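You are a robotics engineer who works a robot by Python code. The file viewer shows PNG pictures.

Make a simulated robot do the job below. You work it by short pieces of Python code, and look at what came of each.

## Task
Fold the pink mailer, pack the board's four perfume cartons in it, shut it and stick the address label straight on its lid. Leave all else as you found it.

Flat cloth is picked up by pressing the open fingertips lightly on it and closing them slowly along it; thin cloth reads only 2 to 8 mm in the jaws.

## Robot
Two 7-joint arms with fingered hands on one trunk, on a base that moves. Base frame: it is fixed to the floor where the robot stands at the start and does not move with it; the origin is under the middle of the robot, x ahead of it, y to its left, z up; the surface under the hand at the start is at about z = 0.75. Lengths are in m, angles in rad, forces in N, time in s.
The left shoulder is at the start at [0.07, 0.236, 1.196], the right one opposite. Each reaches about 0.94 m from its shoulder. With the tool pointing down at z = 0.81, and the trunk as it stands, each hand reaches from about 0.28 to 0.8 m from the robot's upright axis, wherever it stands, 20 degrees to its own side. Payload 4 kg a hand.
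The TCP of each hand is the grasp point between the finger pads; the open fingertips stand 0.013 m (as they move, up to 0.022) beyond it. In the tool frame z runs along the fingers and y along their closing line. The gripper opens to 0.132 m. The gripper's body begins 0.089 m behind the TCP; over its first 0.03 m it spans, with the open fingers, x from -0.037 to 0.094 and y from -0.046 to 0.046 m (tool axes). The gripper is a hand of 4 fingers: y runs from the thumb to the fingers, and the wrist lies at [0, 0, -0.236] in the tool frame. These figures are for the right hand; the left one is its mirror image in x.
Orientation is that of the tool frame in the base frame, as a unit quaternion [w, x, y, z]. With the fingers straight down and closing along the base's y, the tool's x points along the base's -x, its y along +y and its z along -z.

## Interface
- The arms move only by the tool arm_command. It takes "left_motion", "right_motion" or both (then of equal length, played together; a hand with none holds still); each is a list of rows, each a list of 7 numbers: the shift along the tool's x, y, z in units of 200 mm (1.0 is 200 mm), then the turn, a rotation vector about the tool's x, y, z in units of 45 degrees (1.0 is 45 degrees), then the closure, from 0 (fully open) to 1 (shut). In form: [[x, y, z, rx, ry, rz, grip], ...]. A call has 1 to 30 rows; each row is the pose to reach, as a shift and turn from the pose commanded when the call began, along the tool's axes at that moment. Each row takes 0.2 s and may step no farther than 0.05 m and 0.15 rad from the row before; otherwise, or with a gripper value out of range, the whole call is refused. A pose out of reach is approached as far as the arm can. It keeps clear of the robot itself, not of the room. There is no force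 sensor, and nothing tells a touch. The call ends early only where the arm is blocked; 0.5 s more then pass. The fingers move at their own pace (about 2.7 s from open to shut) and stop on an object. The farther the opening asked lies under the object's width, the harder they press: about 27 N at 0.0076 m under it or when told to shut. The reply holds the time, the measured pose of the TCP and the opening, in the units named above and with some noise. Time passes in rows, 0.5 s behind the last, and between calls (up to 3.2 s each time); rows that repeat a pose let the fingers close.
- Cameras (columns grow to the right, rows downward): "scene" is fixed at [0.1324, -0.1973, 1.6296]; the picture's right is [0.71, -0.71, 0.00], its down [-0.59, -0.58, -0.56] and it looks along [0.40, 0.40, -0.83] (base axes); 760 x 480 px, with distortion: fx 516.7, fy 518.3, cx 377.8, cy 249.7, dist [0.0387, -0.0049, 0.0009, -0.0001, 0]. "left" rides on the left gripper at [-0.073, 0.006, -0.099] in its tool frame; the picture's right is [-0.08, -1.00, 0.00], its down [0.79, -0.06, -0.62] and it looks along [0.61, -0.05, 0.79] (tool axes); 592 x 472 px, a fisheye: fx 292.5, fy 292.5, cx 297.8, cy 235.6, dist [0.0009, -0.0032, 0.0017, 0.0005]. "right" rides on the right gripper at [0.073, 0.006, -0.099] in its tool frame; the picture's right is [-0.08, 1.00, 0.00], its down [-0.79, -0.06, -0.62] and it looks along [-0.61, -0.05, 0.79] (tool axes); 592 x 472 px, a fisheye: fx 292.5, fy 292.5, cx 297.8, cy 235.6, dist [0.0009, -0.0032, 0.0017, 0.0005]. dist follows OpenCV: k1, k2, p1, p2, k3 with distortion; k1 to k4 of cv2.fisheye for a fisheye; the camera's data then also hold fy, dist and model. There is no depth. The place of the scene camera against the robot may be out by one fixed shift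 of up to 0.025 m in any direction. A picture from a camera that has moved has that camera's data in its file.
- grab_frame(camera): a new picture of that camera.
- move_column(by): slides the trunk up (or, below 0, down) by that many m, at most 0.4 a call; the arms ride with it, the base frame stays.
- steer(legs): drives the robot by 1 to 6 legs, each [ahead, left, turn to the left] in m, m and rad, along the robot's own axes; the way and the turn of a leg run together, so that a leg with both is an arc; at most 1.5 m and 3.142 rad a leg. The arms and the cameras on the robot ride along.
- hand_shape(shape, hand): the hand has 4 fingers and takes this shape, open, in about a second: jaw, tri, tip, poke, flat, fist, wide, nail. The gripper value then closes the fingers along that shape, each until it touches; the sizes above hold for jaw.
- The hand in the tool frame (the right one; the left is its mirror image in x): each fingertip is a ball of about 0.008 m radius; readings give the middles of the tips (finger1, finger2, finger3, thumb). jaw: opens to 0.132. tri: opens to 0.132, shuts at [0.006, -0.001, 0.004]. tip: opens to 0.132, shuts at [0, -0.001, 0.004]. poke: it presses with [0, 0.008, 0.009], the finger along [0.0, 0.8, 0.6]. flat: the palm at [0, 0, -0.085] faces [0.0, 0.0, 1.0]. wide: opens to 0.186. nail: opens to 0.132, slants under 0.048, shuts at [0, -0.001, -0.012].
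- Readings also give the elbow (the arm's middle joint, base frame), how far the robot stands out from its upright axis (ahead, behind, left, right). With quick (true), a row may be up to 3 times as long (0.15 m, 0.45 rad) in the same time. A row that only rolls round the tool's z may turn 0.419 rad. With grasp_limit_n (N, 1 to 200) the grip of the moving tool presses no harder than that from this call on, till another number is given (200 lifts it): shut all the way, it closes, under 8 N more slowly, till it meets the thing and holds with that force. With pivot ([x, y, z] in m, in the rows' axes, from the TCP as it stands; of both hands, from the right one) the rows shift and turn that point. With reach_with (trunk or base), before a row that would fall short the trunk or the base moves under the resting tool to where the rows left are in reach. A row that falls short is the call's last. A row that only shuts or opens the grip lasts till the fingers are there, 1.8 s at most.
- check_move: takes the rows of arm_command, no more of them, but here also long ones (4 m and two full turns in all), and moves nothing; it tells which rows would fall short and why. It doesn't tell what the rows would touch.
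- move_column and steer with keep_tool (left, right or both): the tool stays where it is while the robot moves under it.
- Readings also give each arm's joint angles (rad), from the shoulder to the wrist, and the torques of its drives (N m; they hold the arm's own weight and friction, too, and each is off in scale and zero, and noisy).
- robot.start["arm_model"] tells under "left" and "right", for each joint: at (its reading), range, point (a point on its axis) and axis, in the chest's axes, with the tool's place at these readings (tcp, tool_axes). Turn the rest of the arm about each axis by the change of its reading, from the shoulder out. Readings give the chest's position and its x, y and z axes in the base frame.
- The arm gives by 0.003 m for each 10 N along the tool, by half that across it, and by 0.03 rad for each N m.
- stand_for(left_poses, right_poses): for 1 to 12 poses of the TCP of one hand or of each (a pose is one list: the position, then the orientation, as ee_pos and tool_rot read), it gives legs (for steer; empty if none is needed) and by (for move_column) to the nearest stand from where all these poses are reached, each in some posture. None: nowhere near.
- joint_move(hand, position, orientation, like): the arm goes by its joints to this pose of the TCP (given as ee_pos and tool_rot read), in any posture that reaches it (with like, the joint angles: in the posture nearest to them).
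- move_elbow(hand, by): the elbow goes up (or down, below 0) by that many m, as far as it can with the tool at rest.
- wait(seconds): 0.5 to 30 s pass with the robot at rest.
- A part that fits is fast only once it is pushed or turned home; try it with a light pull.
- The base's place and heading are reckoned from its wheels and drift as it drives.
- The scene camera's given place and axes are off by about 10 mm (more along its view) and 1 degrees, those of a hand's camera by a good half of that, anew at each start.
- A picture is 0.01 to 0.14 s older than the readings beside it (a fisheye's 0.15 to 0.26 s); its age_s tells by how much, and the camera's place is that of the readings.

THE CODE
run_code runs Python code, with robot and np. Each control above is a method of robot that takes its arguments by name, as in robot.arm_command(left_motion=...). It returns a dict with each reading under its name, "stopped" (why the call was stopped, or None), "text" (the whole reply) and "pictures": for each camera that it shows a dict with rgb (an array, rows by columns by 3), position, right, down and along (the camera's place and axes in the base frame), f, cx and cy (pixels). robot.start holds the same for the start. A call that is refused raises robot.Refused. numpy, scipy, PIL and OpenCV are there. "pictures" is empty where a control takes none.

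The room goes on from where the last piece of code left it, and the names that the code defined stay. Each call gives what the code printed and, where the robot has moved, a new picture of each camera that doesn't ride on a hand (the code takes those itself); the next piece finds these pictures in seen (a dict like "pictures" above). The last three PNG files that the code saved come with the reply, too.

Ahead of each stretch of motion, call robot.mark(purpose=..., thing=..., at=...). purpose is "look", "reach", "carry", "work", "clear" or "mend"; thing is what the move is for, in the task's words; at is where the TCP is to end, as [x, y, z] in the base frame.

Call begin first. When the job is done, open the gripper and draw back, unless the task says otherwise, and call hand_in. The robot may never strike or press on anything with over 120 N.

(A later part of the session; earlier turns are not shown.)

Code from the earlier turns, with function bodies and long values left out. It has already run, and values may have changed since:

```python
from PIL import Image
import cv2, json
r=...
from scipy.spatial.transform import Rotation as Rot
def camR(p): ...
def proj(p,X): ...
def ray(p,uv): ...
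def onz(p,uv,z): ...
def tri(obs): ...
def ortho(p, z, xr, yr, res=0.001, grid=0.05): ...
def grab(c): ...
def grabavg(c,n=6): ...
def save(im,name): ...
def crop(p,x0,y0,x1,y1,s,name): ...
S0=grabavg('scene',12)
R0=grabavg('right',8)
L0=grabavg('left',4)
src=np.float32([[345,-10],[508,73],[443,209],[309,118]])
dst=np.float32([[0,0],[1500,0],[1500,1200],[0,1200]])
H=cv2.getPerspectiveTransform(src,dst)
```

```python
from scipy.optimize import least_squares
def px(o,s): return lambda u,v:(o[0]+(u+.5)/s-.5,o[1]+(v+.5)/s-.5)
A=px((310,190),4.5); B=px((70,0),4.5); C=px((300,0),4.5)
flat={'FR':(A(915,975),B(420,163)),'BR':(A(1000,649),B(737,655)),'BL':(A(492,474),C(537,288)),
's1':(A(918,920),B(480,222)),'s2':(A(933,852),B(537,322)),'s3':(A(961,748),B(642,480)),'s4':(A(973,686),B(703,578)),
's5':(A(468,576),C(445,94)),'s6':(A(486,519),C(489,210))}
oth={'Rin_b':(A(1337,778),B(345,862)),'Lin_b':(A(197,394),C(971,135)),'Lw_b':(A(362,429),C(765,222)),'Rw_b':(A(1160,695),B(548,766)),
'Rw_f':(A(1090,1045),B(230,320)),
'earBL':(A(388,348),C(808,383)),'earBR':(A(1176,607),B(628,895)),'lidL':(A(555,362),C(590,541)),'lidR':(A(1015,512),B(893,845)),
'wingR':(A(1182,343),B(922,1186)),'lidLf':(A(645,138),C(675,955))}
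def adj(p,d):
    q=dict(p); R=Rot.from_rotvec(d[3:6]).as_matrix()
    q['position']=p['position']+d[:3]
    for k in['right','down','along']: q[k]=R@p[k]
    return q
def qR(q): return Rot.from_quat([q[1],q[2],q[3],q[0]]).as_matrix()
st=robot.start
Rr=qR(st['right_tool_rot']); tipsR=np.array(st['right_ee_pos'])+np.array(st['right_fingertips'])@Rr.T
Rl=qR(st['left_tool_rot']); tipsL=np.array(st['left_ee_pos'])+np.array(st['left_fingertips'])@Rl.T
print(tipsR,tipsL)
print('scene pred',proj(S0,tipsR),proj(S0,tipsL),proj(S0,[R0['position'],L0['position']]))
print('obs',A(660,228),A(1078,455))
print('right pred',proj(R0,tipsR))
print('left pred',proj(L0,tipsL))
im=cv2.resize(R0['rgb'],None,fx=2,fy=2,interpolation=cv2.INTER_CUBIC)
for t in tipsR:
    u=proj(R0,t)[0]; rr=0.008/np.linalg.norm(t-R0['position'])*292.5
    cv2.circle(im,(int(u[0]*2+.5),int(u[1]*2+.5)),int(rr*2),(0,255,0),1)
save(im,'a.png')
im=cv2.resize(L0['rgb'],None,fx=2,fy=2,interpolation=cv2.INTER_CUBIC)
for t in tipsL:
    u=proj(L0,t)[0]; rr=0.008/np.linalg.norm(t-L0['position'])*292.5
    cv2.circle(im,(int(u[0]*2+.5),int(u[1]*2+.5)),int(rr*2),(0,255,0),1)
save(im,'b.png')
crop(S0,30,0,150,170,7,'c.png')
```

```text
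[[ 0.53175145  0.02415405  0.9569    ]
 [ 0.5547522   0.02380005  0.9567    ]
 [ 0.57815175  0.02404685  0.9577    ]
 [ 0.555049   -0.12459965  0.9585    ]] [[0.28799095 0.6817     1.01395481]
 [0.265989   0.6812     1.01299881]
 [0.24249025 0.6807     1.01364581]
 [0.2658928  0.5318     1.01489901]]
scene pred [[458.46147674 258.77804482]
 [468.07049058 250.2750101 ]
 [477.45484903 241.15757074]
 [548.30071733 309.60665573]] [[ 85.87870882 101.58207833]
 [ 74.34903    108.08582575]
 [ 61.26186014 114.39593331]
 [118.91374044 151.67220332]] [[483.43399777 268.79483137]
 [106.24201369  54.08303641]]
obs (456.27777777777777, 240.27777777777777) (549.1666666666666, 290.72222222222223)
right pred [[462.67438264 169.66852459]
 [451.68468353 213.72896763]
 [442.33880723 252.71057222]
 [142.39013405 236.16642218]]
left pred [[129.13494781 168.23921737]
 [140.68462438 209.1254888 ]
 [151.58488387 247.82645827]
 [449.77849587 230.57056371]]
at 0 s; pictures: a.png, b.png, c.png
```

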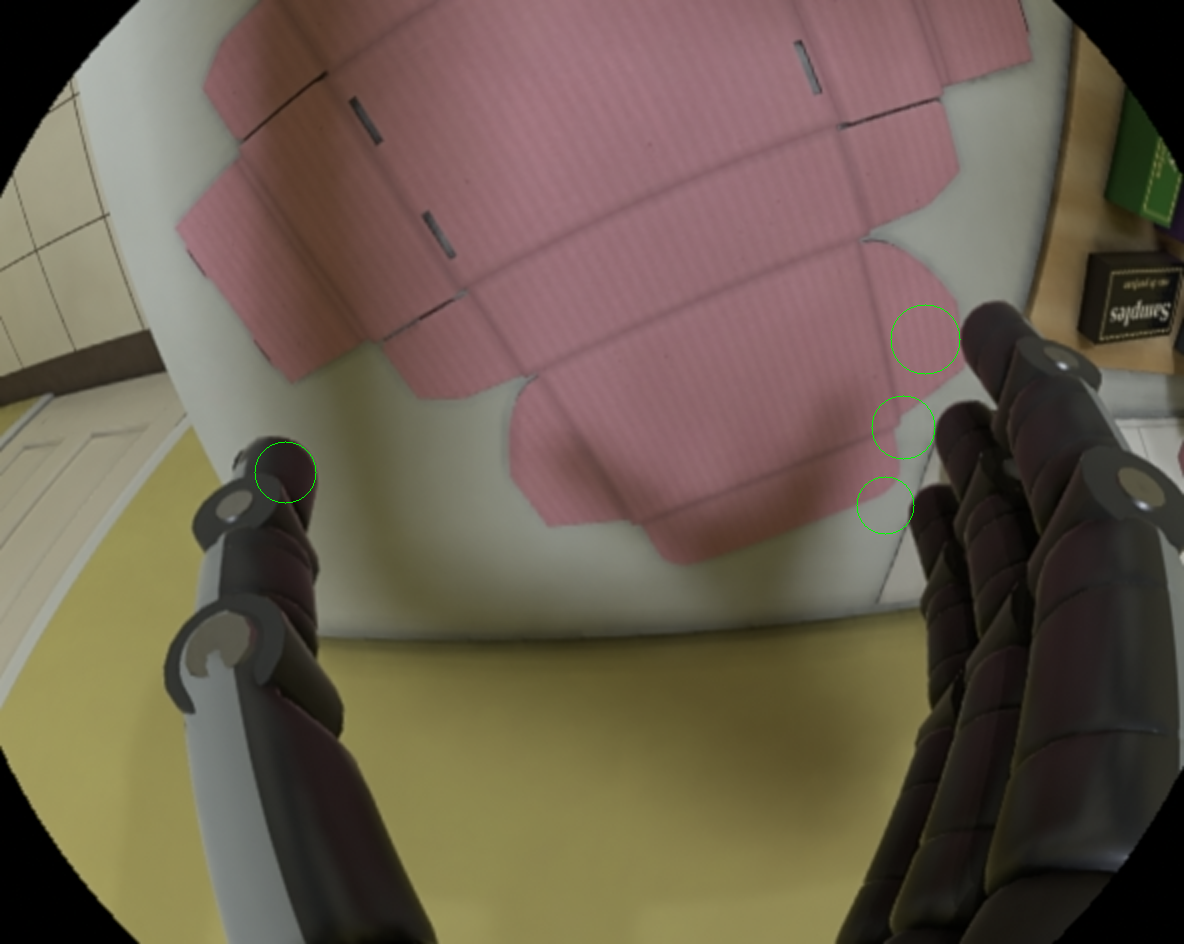

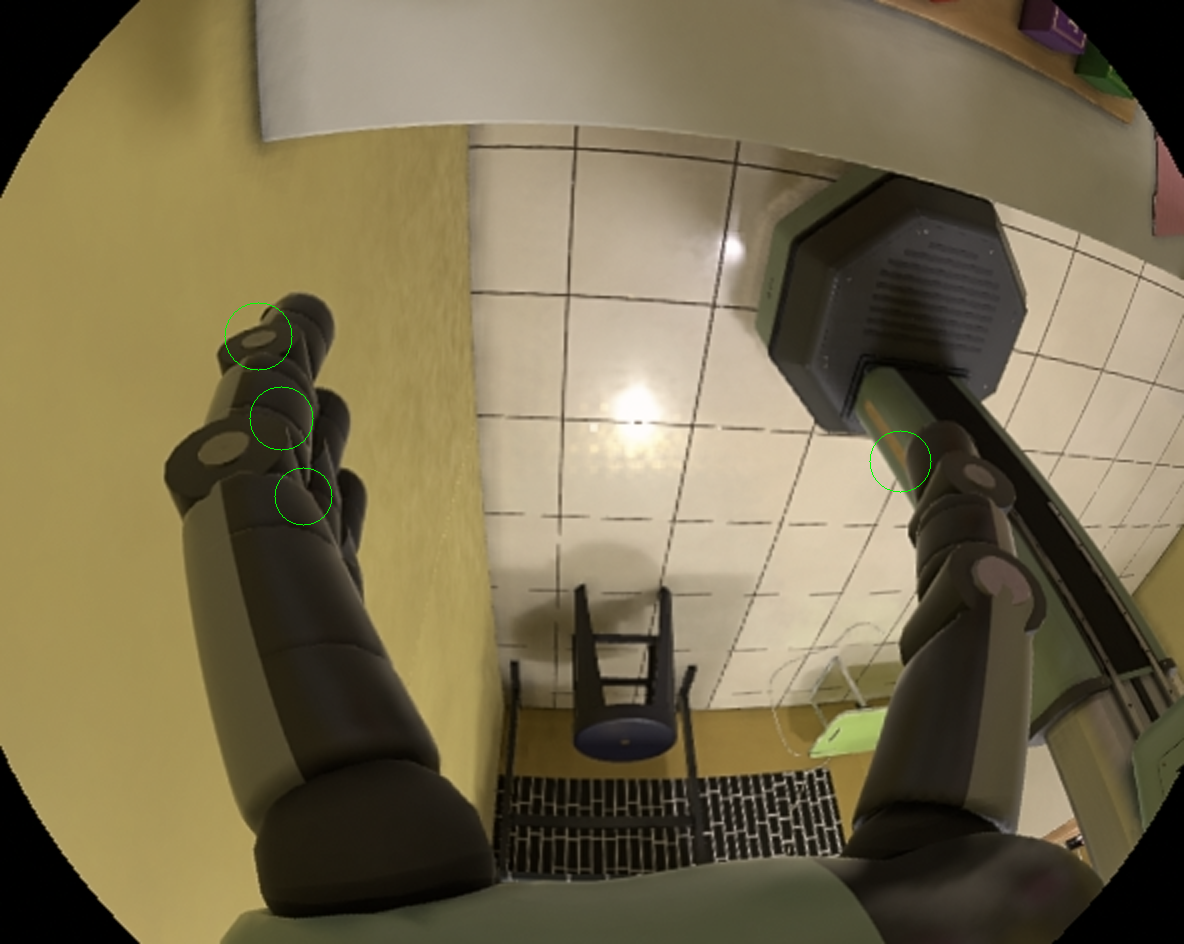

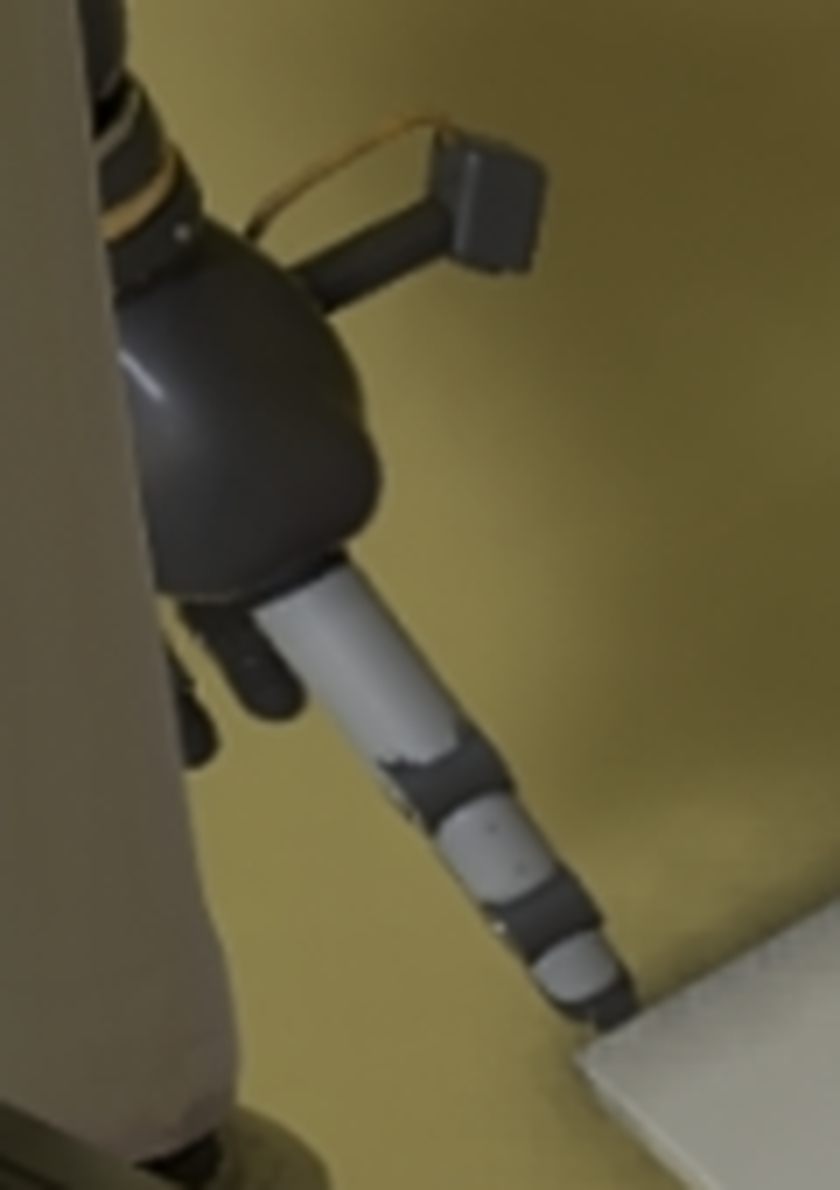

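```python
def tipcrops(p,cs,name,h=30,s=8):
    ims=[]
    for c in cs:
        x0,y0=int(c[0]-h),int(c[1]-h)
        im=np.array(Image.fromarray(p['rgb']).crop((x0,y0,x0+2*h,y0+2*h)).resize((2*h*s,2*h*s),Image.BICUBIC))
        im=np.clip((im/255.)**0.6*255,0,255).astype(np.uint8)
        cv2.putText(im,f'{x0},{y0}',(5,15),0,0.5,(255,255,0),1)
        ims.append(im)
    save(np.vstack([np.hstack(ims[:2]),np.hstack(ims[2:])]),name)
tipcrops(R0,[(499,169),(484,216),(469,256),(141,236)],'a.png')
tipcrops(L0,[(150,163),(158,210),(168,248),(470,227)],'b.png')
```

```text
at 0 s; pictures: a.png, b.png
```

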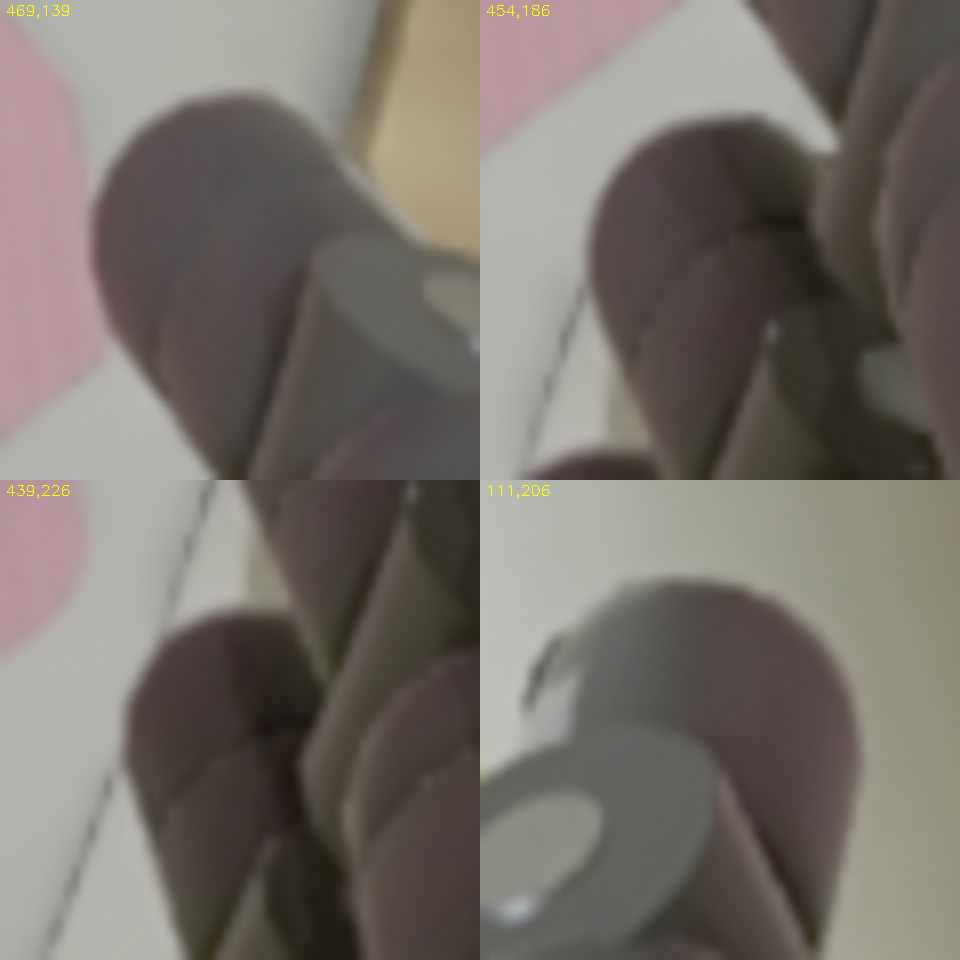

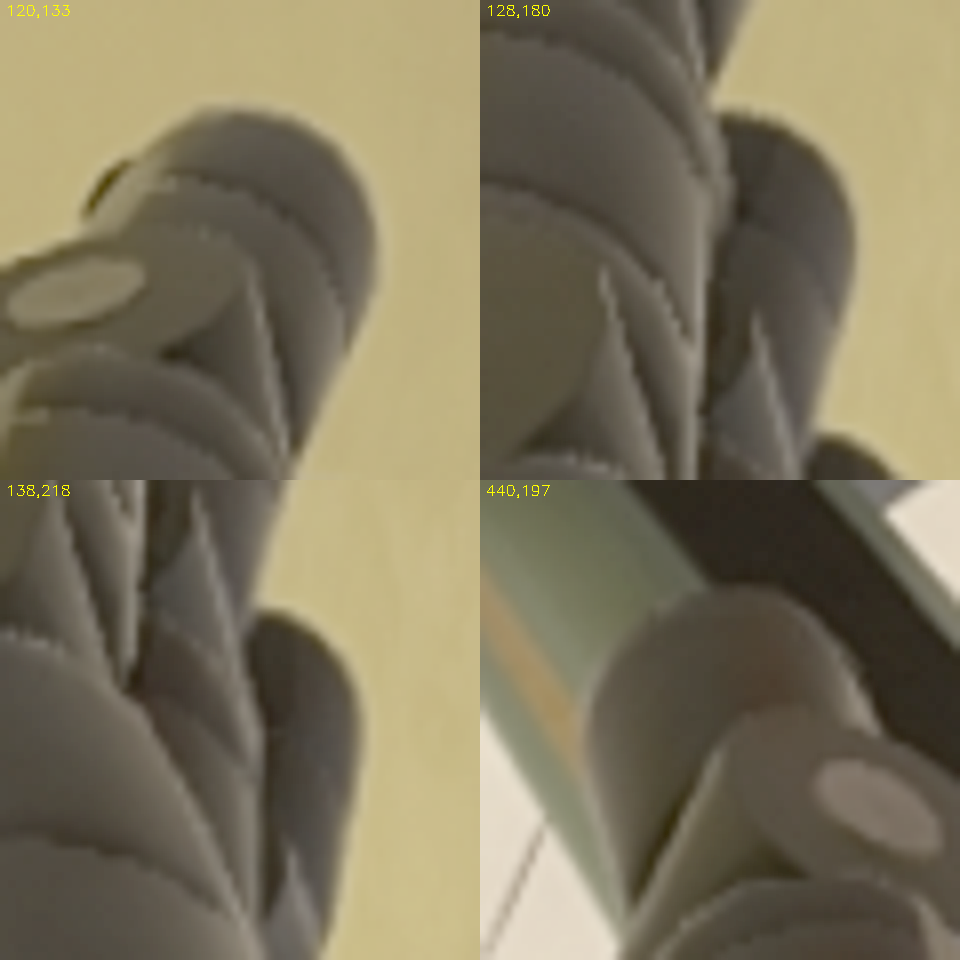

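```python
tipsT={'right':np.array([[0.023,0.074,0.005],[0,0.074,0.005],[-0.023,0.074,0.005],[0,-0.0755,0.004]]),
       'left':np.array([[-0.023,0.074,0.005],[0,0.074,0.005],[0.023,0.074,0.005],[0,-0.0755,0.004]])}
tipobs={'right':np.array([[498.5,168.5],[483.6,216.8],[469.0,256.3],[139.5,236.5]]),'left':np.array([[149.5,163.1],[158.8,209.4],[168.4,247.9],[470.2,227.1]])}
def adjc(p,d):  # correction in camera axes
    q=dict(p); M=camR(p); q['position']=p['position']+d[:3]@M
    M2=Rot.from_rotvec(d[3:6]).as_matrix().T@M
    q['right'],q['down'],q['along']=M2
    return q
tR=np.array(st['right_ee_pos'])+tipsT['right']@Rr.T; tL=np.array(st['left_ee_pos'])+tipsT['left']@Rl.T
Sc=px((30,0),7)
# shared scene/left features
LL=px((0,0),2)
def res(x,ret=False):
    s=adjc(S0,x[0:6]); r=adjc(R0,x[6:12]); l=adjc(L0,x[12:18]); z=x[18]
    out=[x[0:3]/0.018,x[3:6]/0.015,x[6:9]/[.005,.005,.008],x[9:12]/0.009,x[12:15]/[.005,.005,.008],x[15:18]/0.009,[(z-0.752)/0.004]]
    out.append(((proj(r,tR)-tipobs['right'])/1.2).ravel()); out.append(((proj(l,tL)-tipobs['left'])/1.2).ravel())
    out.append(((proj(s,[tR[0],tR[3],tL[3],tL[1]])-np.array([A(657,228),A(1076,452),Sc(605,1000),Sc(272,690)]))/1.0).ravel())
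    for k,(a,b) in flat.items():
        X=onz(r,b,z); out.append((proj(s,X)[0]-a)/0.6)
    for a,b,dz in [(LL(228,304),LL(263,141),-0.002),(LL(656,558),LL(1132,123),0.004)]:
        X=onz(l,b,z+dz); out.append((proj(s,X)[0]-a)/2)
    return np.concatenate(out)
sol=least_squares(res,np.r_[np.zeros(18),0.752]); x=sol.x
np.set_printoptions(precision=4,suppress=True,linewidth=160)
print(x); print(np.round(res(x),1)); print(np.sqrt(np.diag(np.linalg.inv(sol.jac.T@sol.jac))))
CAL={'scene':x[0:6].copy(),'right':x[6:12].copy(),'left':x[12:18].copy()}
s=adjc(S0,CAL['scene']); r=adjc(R0,CAL['right'])
for k,(a,b) in {**flat,**oth}.items():
    print(k,*tri([(s,a),(r,b)]))
```

```text
[ 0.0028  0.0177 -0.0021 -0.0093 -0.0005  0.0201 -0.0086 -0.0016  0.0147 -0.0056  0.0042 -0.0062 -0.0108  0.0007  0.0021 -0.0014 -0.0043  0.01    0.7536]
[ 0.2  1.  -0.1 -0.6 -0.   1.3 -1.7 -0.3  1.8 -0.6  0.5 -0.7 -2.2  0.1  0.3 -0.2 -0.5  1.1  0.4 -0.7  0.1  0.  -0.5  0.4 -0.4 -0.3  0.7 -0.2  0.1 -0.1 -0.2
 -0.  -0.2 -0.1  0.3  1.2  0.6 -1.3 -0.7 -0.8 -0.9  0.8  0.8 -0.1  0.5 -1.6 -1.7  0.9  0.5 -0.8  0.1  1.1  0.7 -0.3  0.   1.3  0.2 -1.  -0.   1.   0.2 -1.
 -1.2  0.3 -0.1]
[0.0054 0.0053 0.0026 0.006  0.0057 0.0019 0.001  0.0007 0.0005 0.006  0.0055 0.0029 0.0011 0.001  0.0007 0.0072 0.0062 0.0035 0.0018]
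FR [ 0.4612 -0.1826  0.7542] [array([-0. ,  0.1]), array([-0. ,  0.1])]
BR [ 0.5949 -0.13    0.7472] [array([-0.1,  0.1]), array([-0.1,  0.3])]
BL [0.511  0.0686 0.7528] [array([0.2, 0.2]), array([0.5, 0.1])]
s1 [ 0.4789 -0.1712  0.7534] [array([-0.2,  0.1]), array([-0.2,  0.4])]
s2 [ 0.5044 -0.1607  0.7548] [array([0.3, 0. ]), array([ 0.3, -0.3])]
s3 [ 0.5465 -0.1437  0.7532] [array([-0.1,  0.1]), array([-0.1,  0.2])]
s4 [ 0.5713 -0.1325  0.7545] [array([ 0.3, -0.1]), array([ 0.2, -0.4])]
s5 [0.4677 0.0444 0.7557] [array([-0.1, -0.2]), array([-0.4, -0.1])]
s6 [0.4936 0.0566 0.7522] [array([0.2, 0.2]), array([0.4, 0. ])]
Rin_b [ 0.6375 -0.2544  0.7513] [array([-0. ,  0.2]), array([0.1, 0.2])]
Lin_b [0.4522 0.1873 0.754 ] [array([ 0. , -0.2]), array([-0.2, -0.2])]
Lw_b [0.4871 0.1223 0.7589] [array([-0.1, -0.4]), array([-0.7, -0.5])]
Rw_b [ 0.6203 -0.1866  0.7478] [array([-0.8,  0.7]), array([-0.2,  1.5])]
Rw_f [ 0.4851 -0.2423  0.751 ] [array([-0.5,  0.2]), array([-0.3,  0.7])]
earBL [0.5258 0.1427 0.7544] [array([0.1, 0. ]), array([ 0.1, -0. ])]
earBR [ 0.6568 -0.171   0.7524] [array([0.1, 0.1]), array([0.1, 0. ])]
lidL [0.5715 0.0859 0.7534] [array([ 0. , -0.2]), array([-0.2, -0.3])]
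lidR [ 0.6533 -0.0987  0.7437] [array([0. , 0.1]), array([0. , 0.1])]
wingR [ 0.7676 -0.1042  0.7523] [array([ 0.1, -0.3]), array([-0.2, -0.4])]
lidLf [0.692  0.1336 0.7557] [array([ 0.5, -0.3]), array([ 0.2, -0.8])]
at 0 s; pictures: none, as the robot has not moved
```

```python
def cal(p,c): return adjc(p,CAL[c])
def G(c,n=3): return cal(grabavg(c,n),c)
def frame(x,y,th,z=0.0):
    T=np.eye(4); T[:3,:3]=Rot.from_euler('z',th).as_matrix(); T[:3,3]=[x,y,z]; return T
def tf(T,X): X=np.asarray(X,float); return X@T[:3,:3].T+T[:3,3]
def orthoF(p,T,z,xr,yr,res=0.0005,grid=0.02):
    xs=np.arange(xr[1],xr[0],-res); ys=np.arange(yr[1],yr[0],-res)
    XX,YY=np.meshgrid(xs,ys,indexing='ij')
    uv=proj(p,tf(T,np.stack([XX.ravel(),YY.ravel(),np.full(XX.size,z)],1))).astype(np.float32)
    im=np.ascontiguousarray(cv2.remap(p['rgb'],uv[:,0].reshape(XX.shape),uv[:,1].reshape(XX.shape),cv2.INTER_CUBIC))
    for x in np.arange(np.ceil(xr[0]/grid)*grid,xr[1],grid):
        r=int(round((xr[1]-x)/res)); cv2.line(im,(0,r),(12,r),(255,255,0),1); cv2.putText(im,f'{x*1000:.0f}',(14,r+4),0,0.4,(255,255,0),1)
        for y in np.arange(np.ceil(yr[0]/grid)*grid,yr[1],grid):
            c=int(round((yr[1]-y)/res)); cv2.circle(im,(c,r),1,(0,255,255),-1)
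    for y in np.arange(np.ceil(yr[0]/grid)*grid,yr[1],grid):
        c=int(round((yr[1]-y)/res)); cv2.line(im,(c,0),(c,12),(255,255,0),1); cv2.putText(im,f'{y*1000:.0f}',(c-12,24),0,0.35,(255,255,0),1)
    return im
zt=0.7536
FR=onz(r,flat['FR'][1],zt)[0]; BR=onz(r,flat['BR'][1],zt)[0]; BL=onz(r,flat['BL'][1],zt)[0]
th=np.arctan2(*( (BL-BR)[[0,1]]*[-1,1])); print(np.degrees(th),np.degrees(np.arctan2((BR-FR)[1],(BR-FR)[0])))
c0=(FR+BL)/2; print(c0)
TB=frame(c0[0],c0[1],th,0.7515)
save(orthoF(s,TB,0.002,(-0.17,0.36),(-0.27,0.27),0.0004),'a.png')
save(orthoF(r,TB,0.002,(-0.17,0.36),(-0.27,0.27),0.0004),'b.png')
save(ortho(s,0.7515,(0.2,0.95),(-0.4,0.8),0.0008),'c.png')
```

```text
22.554174976999306 22.586615907043907
[ 0.486  -0.0575  0.7536]
at 0 s; pictures: a.png, b.png, c.png
```

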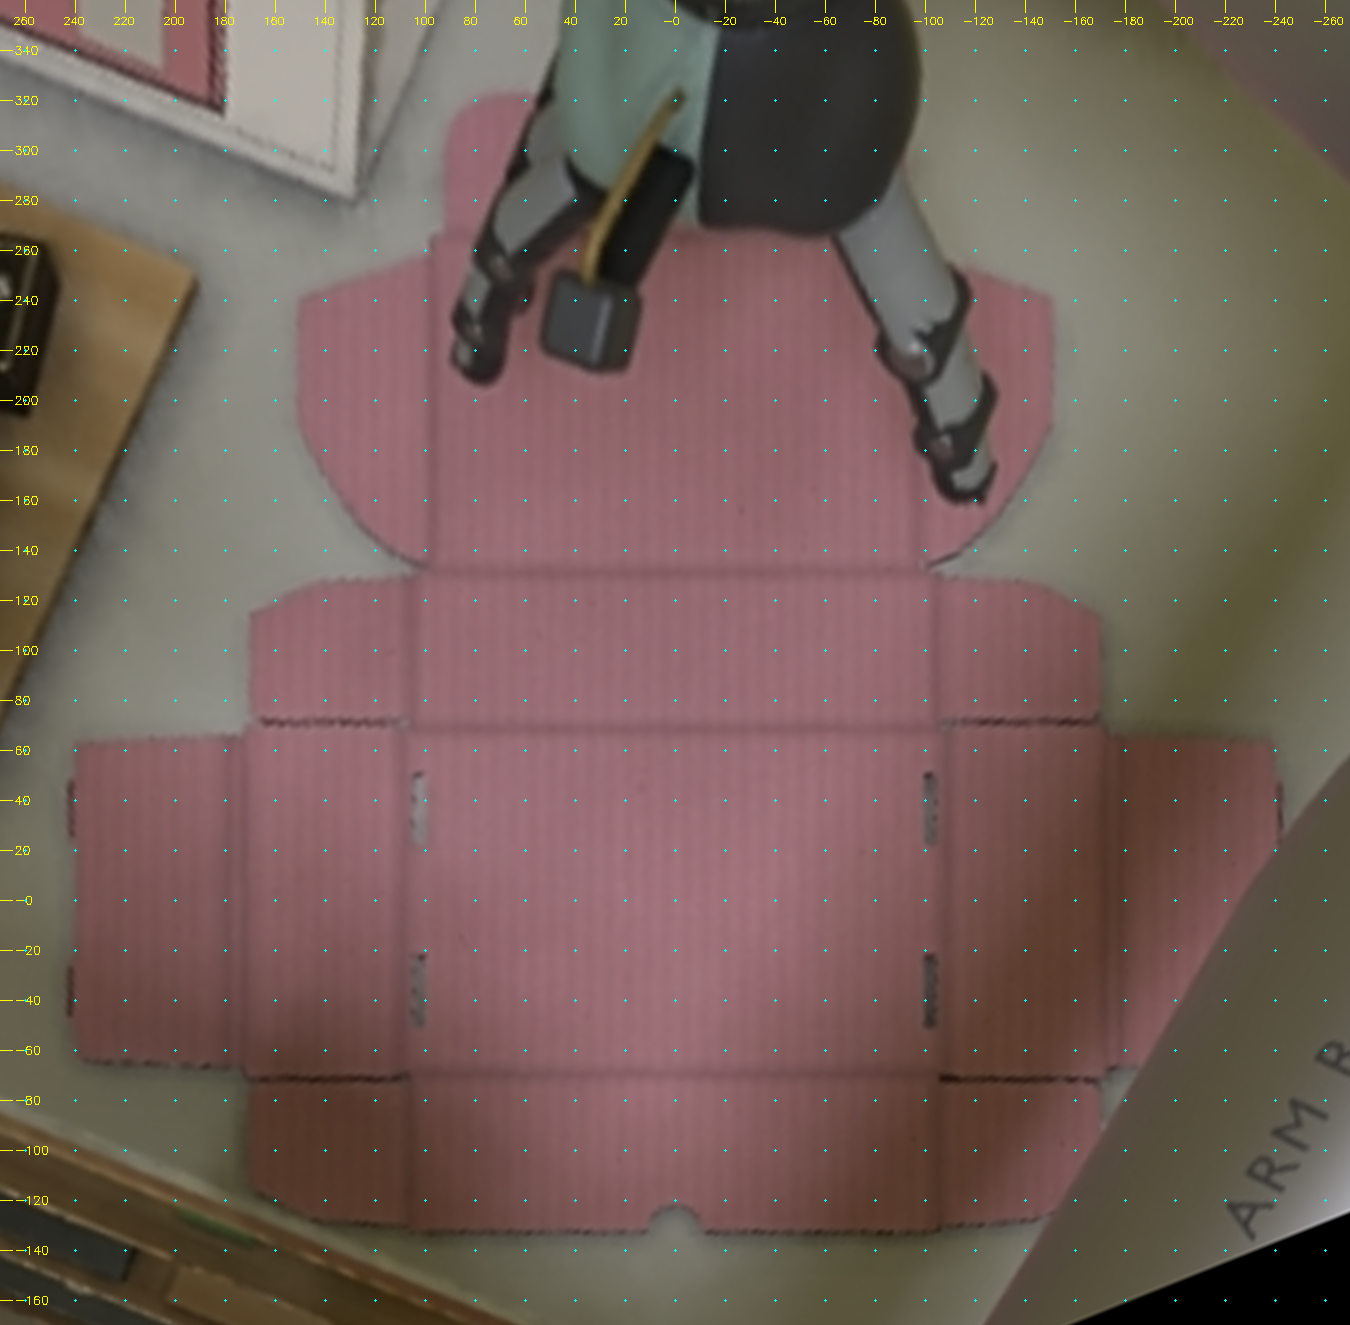

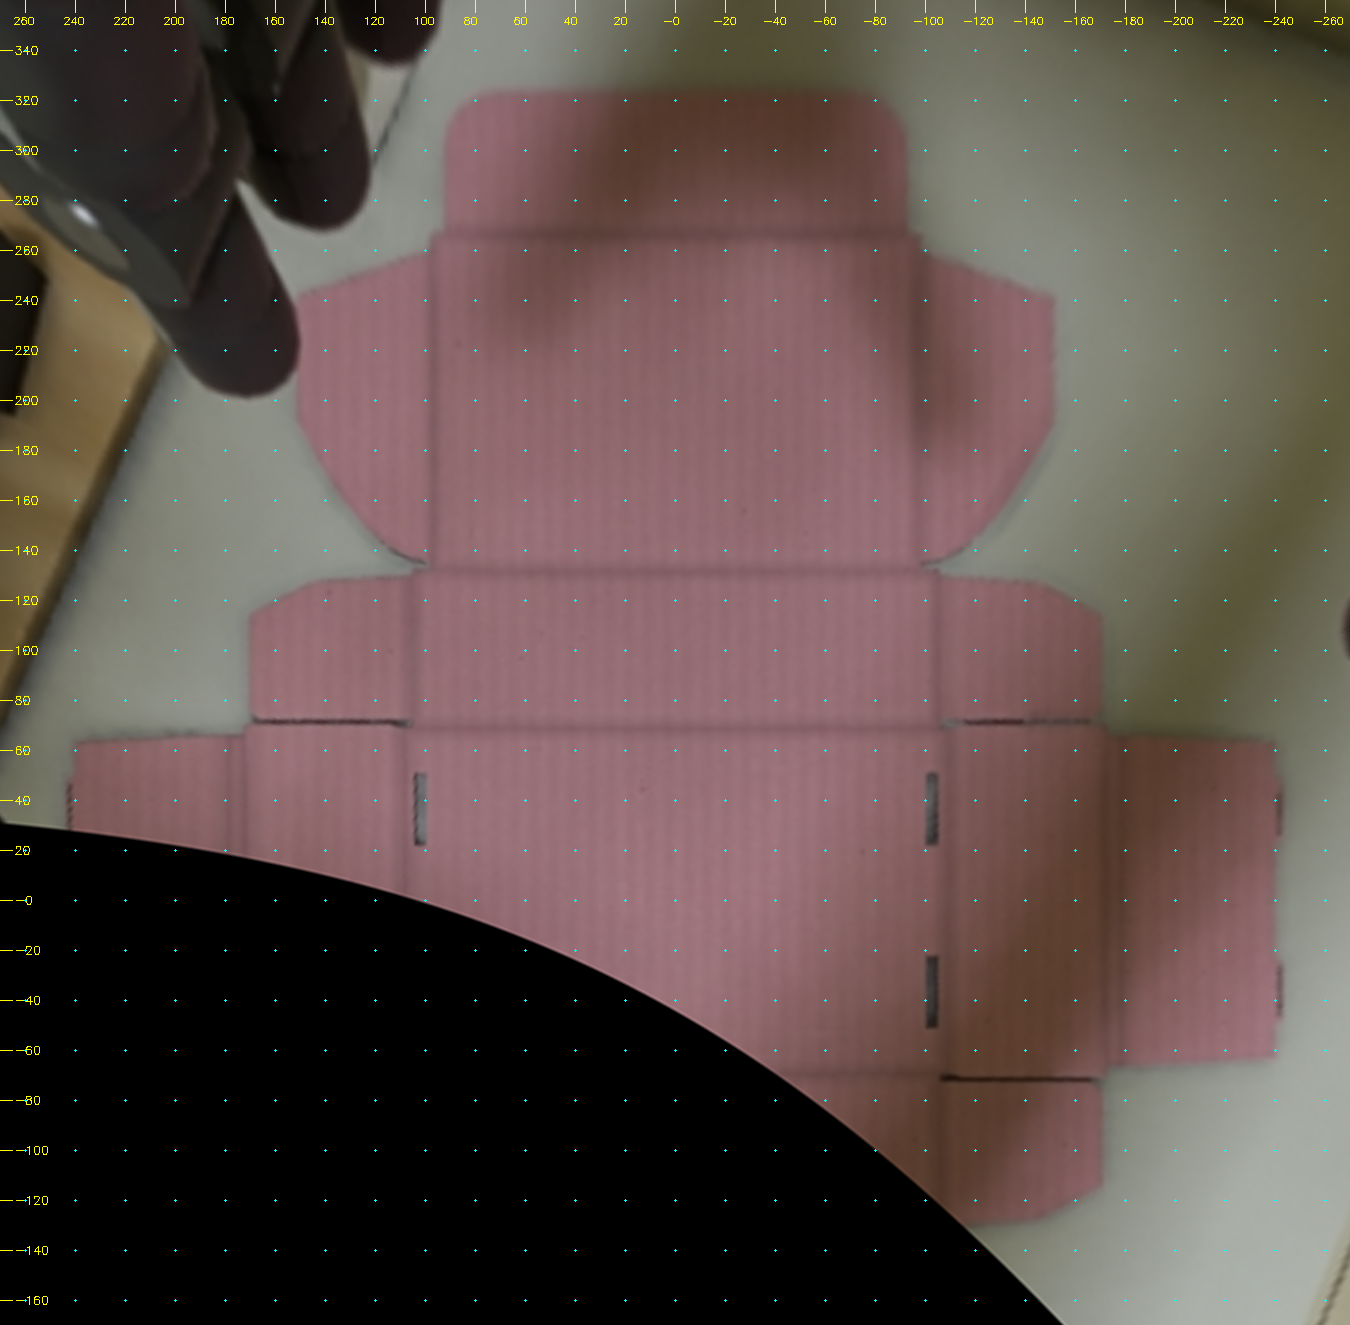

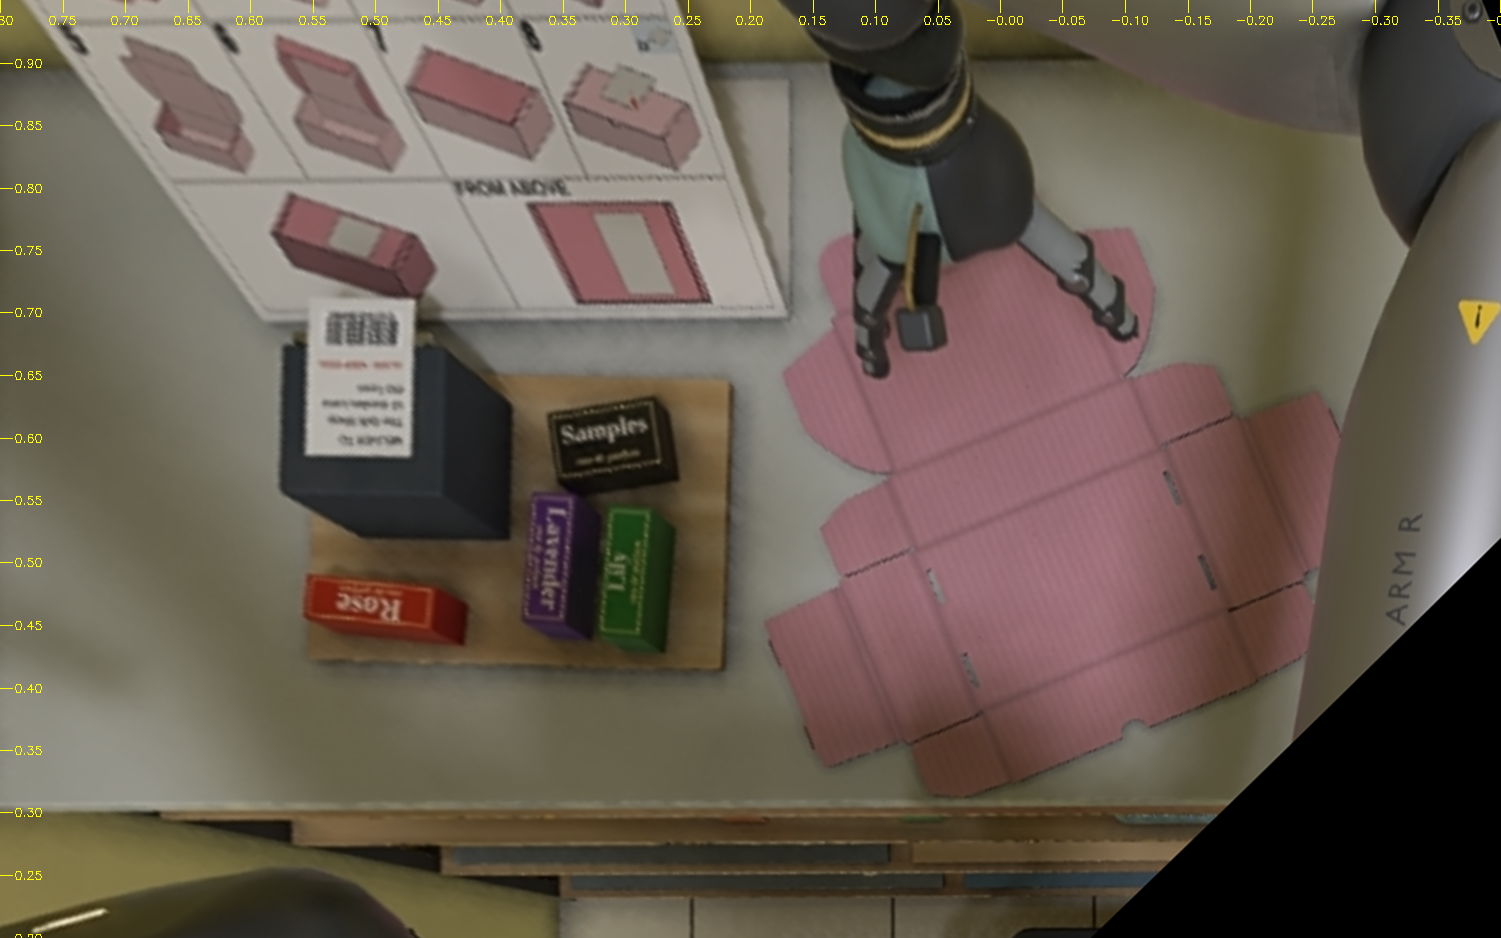

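```python
import time
AM=st['arm_model']
STATE=dict(st)
def chestT(S=None):
    S=S or STATE
    T=np.eye(4); T[:3,:3]=np.array(S['chest axes']).T; T[:3,3]=S['chest position']; return T
def fk(h,q,C=None,full=False):
    m=AM[h]; T=np.eye(4) ; pts=[]; axs=[]
    for i in range(7):
        a=np.array(m['axis'][i]); a=a/np.linalg.norm(a); p=np.array(m['point'][i])
        pts.append(T[:3,:3]@p+T[:3,3]); axs.append(T[:3,:3]@a)
        R=Rot.from_rotvec(a*(q[i]-m['at'][i])).as_matrix(); Ti=np.eye(4); Ti[:3,:3]=R; Ti[:3,3]=p-R@p
        T=T@Ti
    E=np.eye(4); E[:3,:3]=np.array(m['tool_axes']).T; E[:3,3]=m['tcp']
    C=chestT() if C is None else C
    W=C@T@E
    if full: return W,tf(C,np.array(pts)),np.array(axs)@C[:3,:3].T
    return W
def jac(h,q,C=None):
    W,P,Ax=fk(h,q,C,True)
    return W,np.vstack([np.cross(Ax,W[:3,3]-P).T,Ax.T]),P
def ik(h,p,R,q0,C=None,it=60):
    q=np.array(q0,float); rg=np.array(AM[h]['range']); mid=rg.mean(1); hw=(rg[:,1]-rg[:,0])/2
    for k in range(it):
        W,J,P=jac(h,q,C)
        e=np.r_[p-W[:3,3],Rot.from_matrix(R@W[:3,:3].T).as_rotvec()]
        Wt=np.diag([1,1,1,.3,.3,.3]); Jw=Wt@J; ew=Wt@e
        Jp=Jw.T@np.linalg.inv(Jw@Jw.T+1e-4*np.eye(6))
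        n=(q-mid)/hw; g=-0.15*np.sign(n)*np.abs(n)**7
        dq=Jp@ew+(np.eye(7)-Jp@Jw)@g*(k<it-8)
        dq*=min(1,0.3/np.abs(dq).max()); q=np.clip(q+dq,rg[:,0],rg[:,1])
    W,J,P=jac(h,q,C)
    err=np.linalg.norm(p-W[:3,3])+0.2*np.linalg.norm(Rot.from_matrix(R@W[:3,:3].T).as_rotvec())
    return q,err,P
for h in ['left','right']:
    print(fk(h,st[h+'_joint angles']))
def Rq(R):
    q=Rot.from_matrix(R).as_quat(); return [float(q[3]),float(q[0]),float(q[1]),float(q[2])]
def unit(v): v=np.asarray(v,float); return v/np.linalg.norm(v)
def toolR(z,y):
    z=unit(z); y=np.asarray(y,float); y=unit(y-z*(y@z)); return np.stack([np.cross(y,z),y,z],1)
CMD={h:[np.array(st[h+'_ee_pos']),qR(st[h+'_tool_rot']),0.0] for h in['left','right']}
CMD['left'][1]=toolR([0,0,-1],[0,1,0]); CMD['right'][1]=toolR([0,0,-1],[0,1,0])
def rowsfor(h,poses):
    p0,R0_,_=CMD[h]
    return [[*map(float,R0_.T@(p-p0)/0.2),*map(float,Rot.from_matrix(R0_.T@R).as_rotvec()/(np.pi/4)),float(np.clip(g,0,1))] for p,R,g in poses]
r_=robot.check_move(right_motion=rowsfor('right',[(np.array([0.4,-0.15,0.80]),toolR([0,0,-1],[1,0.4,0]),0)]))
print(r_)
```

```text
[[-1.      0.0013  0.0023  0.2608]
 [ 0.0013  1.     -0.0003  0.6073]
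 [-0.0023 -0.0003 -1.      1.0212]
 [ 0.      0.      0.      1.    ]]
[[-1.      0.0007  0.003   0.5509]
 [ 0.0007  1.      0.0001 -0.0516]
 [-0.003   0.0001 -1.      0.9641]
 [ 0.      0.      0.      1.    ]]
{'stopped': None, 'text': 'every row is in reach\nright fingertips at the last pose, as now bent (base frame): [[0.459, -0.102, 0.795], [0.468, -0.124, 0.795], [0.476, -0.145, 0.795], [0.329, -0.179, 0.796]]', 'every row is in reach': '', 'right fingertips at the last pose, as now bent (base frame)': [[0.459, -0.102, 0.795], [0.468, -0.124, 0.795], [0.476, -0.145, 0.795], [0.329, -0.179, 0.796]], 'pictures': {}}
at 0 s; pictures: scene
```

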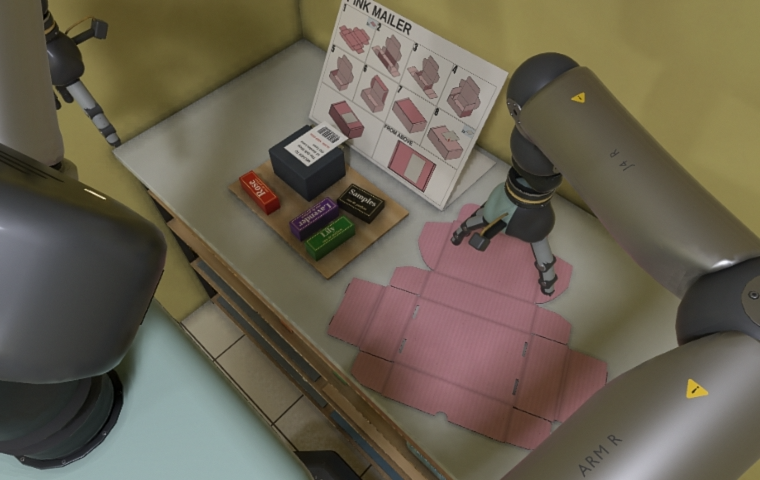

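```python
from scipy.spatial.transform import Slerp
U=TB[:3,0].copy(); V=TB[:3,1].copy(); Z=np.array([0,0,1.])
def Bp(u,v,z): return tf(TB,np.array([u,v,z])/1000.)
def Bd(u,v,z): return TB[:3,:3]@np.array([u,v,z],float)
def toB(X): return (np.asarray(X)-TB[:3,3])@TB[:3,:3]*1000
def interp(start,wps,step=0.04,ang=0.13,gstep=0.075,n=None,ease=False):
    # wps: list of (p,R,g[,nrows]); returns list of poses
    out=[]; p0,R0_,g0=start
    for w in wps:
        p,R,g=w[:3]; p=p0 if p is None else np.asarray(p,float); R=R0_ if R is None else R; g=g0 if g is None else g
        rv=Rot.from_matrix(R@R0_.T).as_rotvec()
        k=max(1,int(np.ceil(max(np.linalg.norm(p-p0)/step,np.linalg.norm(rv)/ang,abs(g-g0)/gstep)-1e-9)))
        if len(w)>3 and w[3]: k=max(w[3],int(np.ceil(max(np.linalg.norm(p-p0)/0.048,np.linalg.norm(rv)/0.145))))
        for i in range(1,k+1):
            t=i/k; out.append((p0+(p-p0)*t,Rot.from_rotvec(rv*t).as_matrix()@R0_,g0+(g-g0)*t))
        p0,R0_,g0=p,R,g
    return out
def curve(start,vias,end,n):
    # bezier in position, slerp in turn, n rows, eased
    p0,R0_,g0=start; p1,R1,g1=end; P=[p0]+[np.asarray(v,float) for v in vias]+[np.asarray(p1,float)]
    rv=Rot.from_matrix(R1@R0_.T).as_rotvec(); out=[]
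    for i in range(1,n+1):
        t=i/n; t=0.6*t+0.4*(3*t*t-2*t**3); Q=list(P)
        while len(Q)>1: Q=[a*(1-t)+b*t for a,b in zip(Q[:-1],Q[1:])]
        out.append((Q[0],Rot.from_rotvec(rv*t).as_matrix()@R0_,g0+(g1-g0)*t))
    return out
def sim(h,poses,q0=None,every=3,quiet=False):
    q=np.array(STATE[h+'_joint angles'] if q0 is None else q0); worst=0
    for i,(p,R,g) in enumerate(poses):
        q,e,P=ik(h,p,R,q,it=20); worst=max(worst,e)
        if not quiet and (i%every==0 or i==len(poses)-1): print(i,np.round(q,2),round(e,4),'elbow',np.round(P[3],2))
    return q,worst
def steps(h,poses):
    pr=[tuple(CMD[h])]+list(poses)
    return max(np.linalg.norm(a[0]-b[0]) for a,b in zip(pr[:-1],pr[1:])),max(np.linalg.norm(Rot.from_matrix(a[1].T@b[1]).as_rotvec()) for a,b in zip(pr[:-1],pr[1:]))
def chk(left=None,right=None):
    kw={}
    n=max(len(left or []),len(right or []))
    for h,ps in(('left',left),('right',right)):
        if ps:
            ps=list(ps)+[ps[-1]]*(n-len(ps))
            idx=np.unique(np.linspace(0,n-1,min(n,30)).round().astype(int))
            kw[h+'_motion']=rowsfor(h,[ps[i] for i in idx])
    print(robot.check_move(**kw)['text'])
LOG=[]
def upd(r):
    for k,v in r.items():
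        if k not in('pictures',): STATE[k]=v
    LOG.append({k:v for k,v in r.items() if k not in('pictures','text')})
def tipsW(h): return np.array(STATE[h+'_ee_pos'])+np.array(STATE[h+'_fingertips'])@qR(STATE[h+'_tool_rot']).T
def status(hs=('left','right')):
    for h in hs:
        p=np.array(STATE[h+'_ee_pos']); R=qR(STATE[h+'_tool_rot'])
        print(h,'B',np.round(toB(p),1),'dev',np.round((p-CMD[h][0])@TB[:3,:3]*1000,1),'rot dev',np.round(np.degrees(Rot.from_matrix(R@CMD[h][1].T).as_rotvec()@TB[:3,:3]),1),'w',STATE[h+'_grip_width'],'g',round(CMD[h][2],3))
        print('   tips',np.round(toB(tipsW(h)),1).tolist()); print('   q',STATE[h+'_joint angles'],'tau',STATE[h+'_joint torques'])
def run(left=None,right=None,quiet=False,**kw):
    n=max(len(left or []),len(right or [])); P={}
    for h,ps in(('left',left),('right',right)):
        if ps: P[h]=list(ps)+[ps[-1]]*(n-len(ps))
    for i in range(0,n,30):
        r=robot.arm_command(**{h+'_motion':rowsfor(h,ps[i:i+30]) for h,ps in P.items()},**kw); upd(r)
        extra=[l for l in r['text'].split('\n') if not any(l.startswith(k) for k in st.keys())]
        if r['stopped']:
            print('STOPPED',r['stopped'],extra)
            for h in P: CMD[h]=[np.array(r[h+'_ee_pos']),qR(r[h+'_tool_rot']),P[h][min(i+29,n-1)][2]]
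            status(); return r
        for h,ps in P.items(): CMD[h]=list(ps[min(i+29,n-1)])
        if extra: print(extra)
    if not quiet: print('t',r['time']); status(tuple(P))
    return r
def mark(purpose,thing,at): robot.mark(purpose=purpose,thing=thing,at=[round(float(a),3) for a in at])
RLh=toolR(-Z,-U); RRf=toolR(-Z,U)
pl=curve(CMD['left'],[[0.36,0.35,1.03],[0.46,0.08,1.0]],(Bp(15,45,60),RLh,0.85),24)
pr=curve(CMD['right'],[],(Bp(-112,-55,60),RRf,0.66),24)
print(steps('left',pl),steps('right',pr))
sim('left',pl); sim('right',pr); chk(pl,pr)
```

```text
(np.float64(0.03776877198194334), np.float64(0.09810836408594166)) (np.float64(0.011806424353807594), np.float64(0.05878946346313214))
0 [ 2.47  0.13  1.77  2.06  0.8   0.62 -2.3 ] 0.0 elbow [0.28 0.31 1.46]
3 [ 2.34 -0.11  1.74  2.21  1.01  0.55 -1.94] 0.0 elbow [0.32 0.23 1.43]
6 [ 2.43 -0.37  1.95  2.35  0.97  0.54 -1.48] 0.0 elbow [0.3  0.14 1.44]
9 [ 2.74 -0.4   2.53  2.38  0.66  0.53 -0.9 ] 0.0033 elbow [0.22 0.12 1.49]
12 [ 2.7  -0.4   2.57  2.31  0.78  0.45 -0.26] 0.1178 elbow [0.23 0.12 1.48]
15 [ 2.6  -0.4   2.57  2.23  0.84  0.34  0.29] 0.2372 elbow [0.26 0.12 1.46]
18 [ 2.49 -0.4   2.57  2.17  0.81  0.23  0.73] 0.3416 elbow [0.29 0.12 1.44]
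21 [ 2.37 -0.4   2.57  2.13  0.74  0.13  1.06] 0.4252 elbow [0.32 0.12 1.41]
23 [ 2.3  -0.4   2.57  2.11  0.69  0.08  1.22] 0.4671 elbow [0.33 0.12 1.39]
0 [ 2.02  0.22 -2.01  1.56 -1.25  0.44  1.34] 0.0 elbow [ 0.39 -0.28  1.33]
3 [ 2.03  0.26 -2.05  1.65 -1.18  0.42  1.52] 0.0 elbow [ 0.38 -0.3   1.34]
6 [ 2.    0.32 -2.04  1.75 -1.18  0.34  1.71] 0.0 elbow [ 0.38 -0.32  1.32]
9 [ 1.96  0.38 -2.03  1.85 -1.18  0.26  1.91] 0.0 elbow [ 0.38 -0.34  1.31]
12 [ 1.91  0.44 -2.02  1.94 -1.18  0.18  2.11] 0.0 elbow [ 0.38 -0.36  1.29]
15 [ 1.85  0.5  -2.01  2.02 -1.19  0.09  2.3 ] 0.0 elbow [ 0.38 -0.38  1.27]
18 [ 1.79  0.55 -2.    2.08 -1.21  0.01  2.47] 0.0 elbow [ 0.37 -0.39  1.25]
21 [ 1.73  0.6  -1.99  2.13 -1.22 -0.05  2.6 ] 0.0 elbow [ 0.37 -0.41  1.23]
23 [ 1.7   0.62 -1.99  2.15 -1.23 -0.09  2.67] 0.0 elbow [ 0.37 -0.41  1.22]
left hand would fall short: row 10, 11, 12, 13, 14, 15, 16, 17, 18, 19, 20, 21, 22, 23, 24 (row 10: the arm would meet the robot's body; short by 0.02 m and 0.052 rad; the last pose is in reach with the trunk moved by 0.05 m; with reach_with the robot looks for a place from which the rows are in reach)
left fingertips at the last pose, as now bent (base frame): [[0.404, -0.018, 0.808], [0.413, -0.039, 0.808], [0.422, -0.061, 0.808], [0.551, 0.018, 0.809]]
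right fingertips at the last pose, as now bent (base frame): [[0.462, -0.103, 0.807], [0.471, -0.124, 0.807], [0.48, -0.145, 0.807], [0.333, -0.181, 0.808]]
at 0 s; pictures: scene
```

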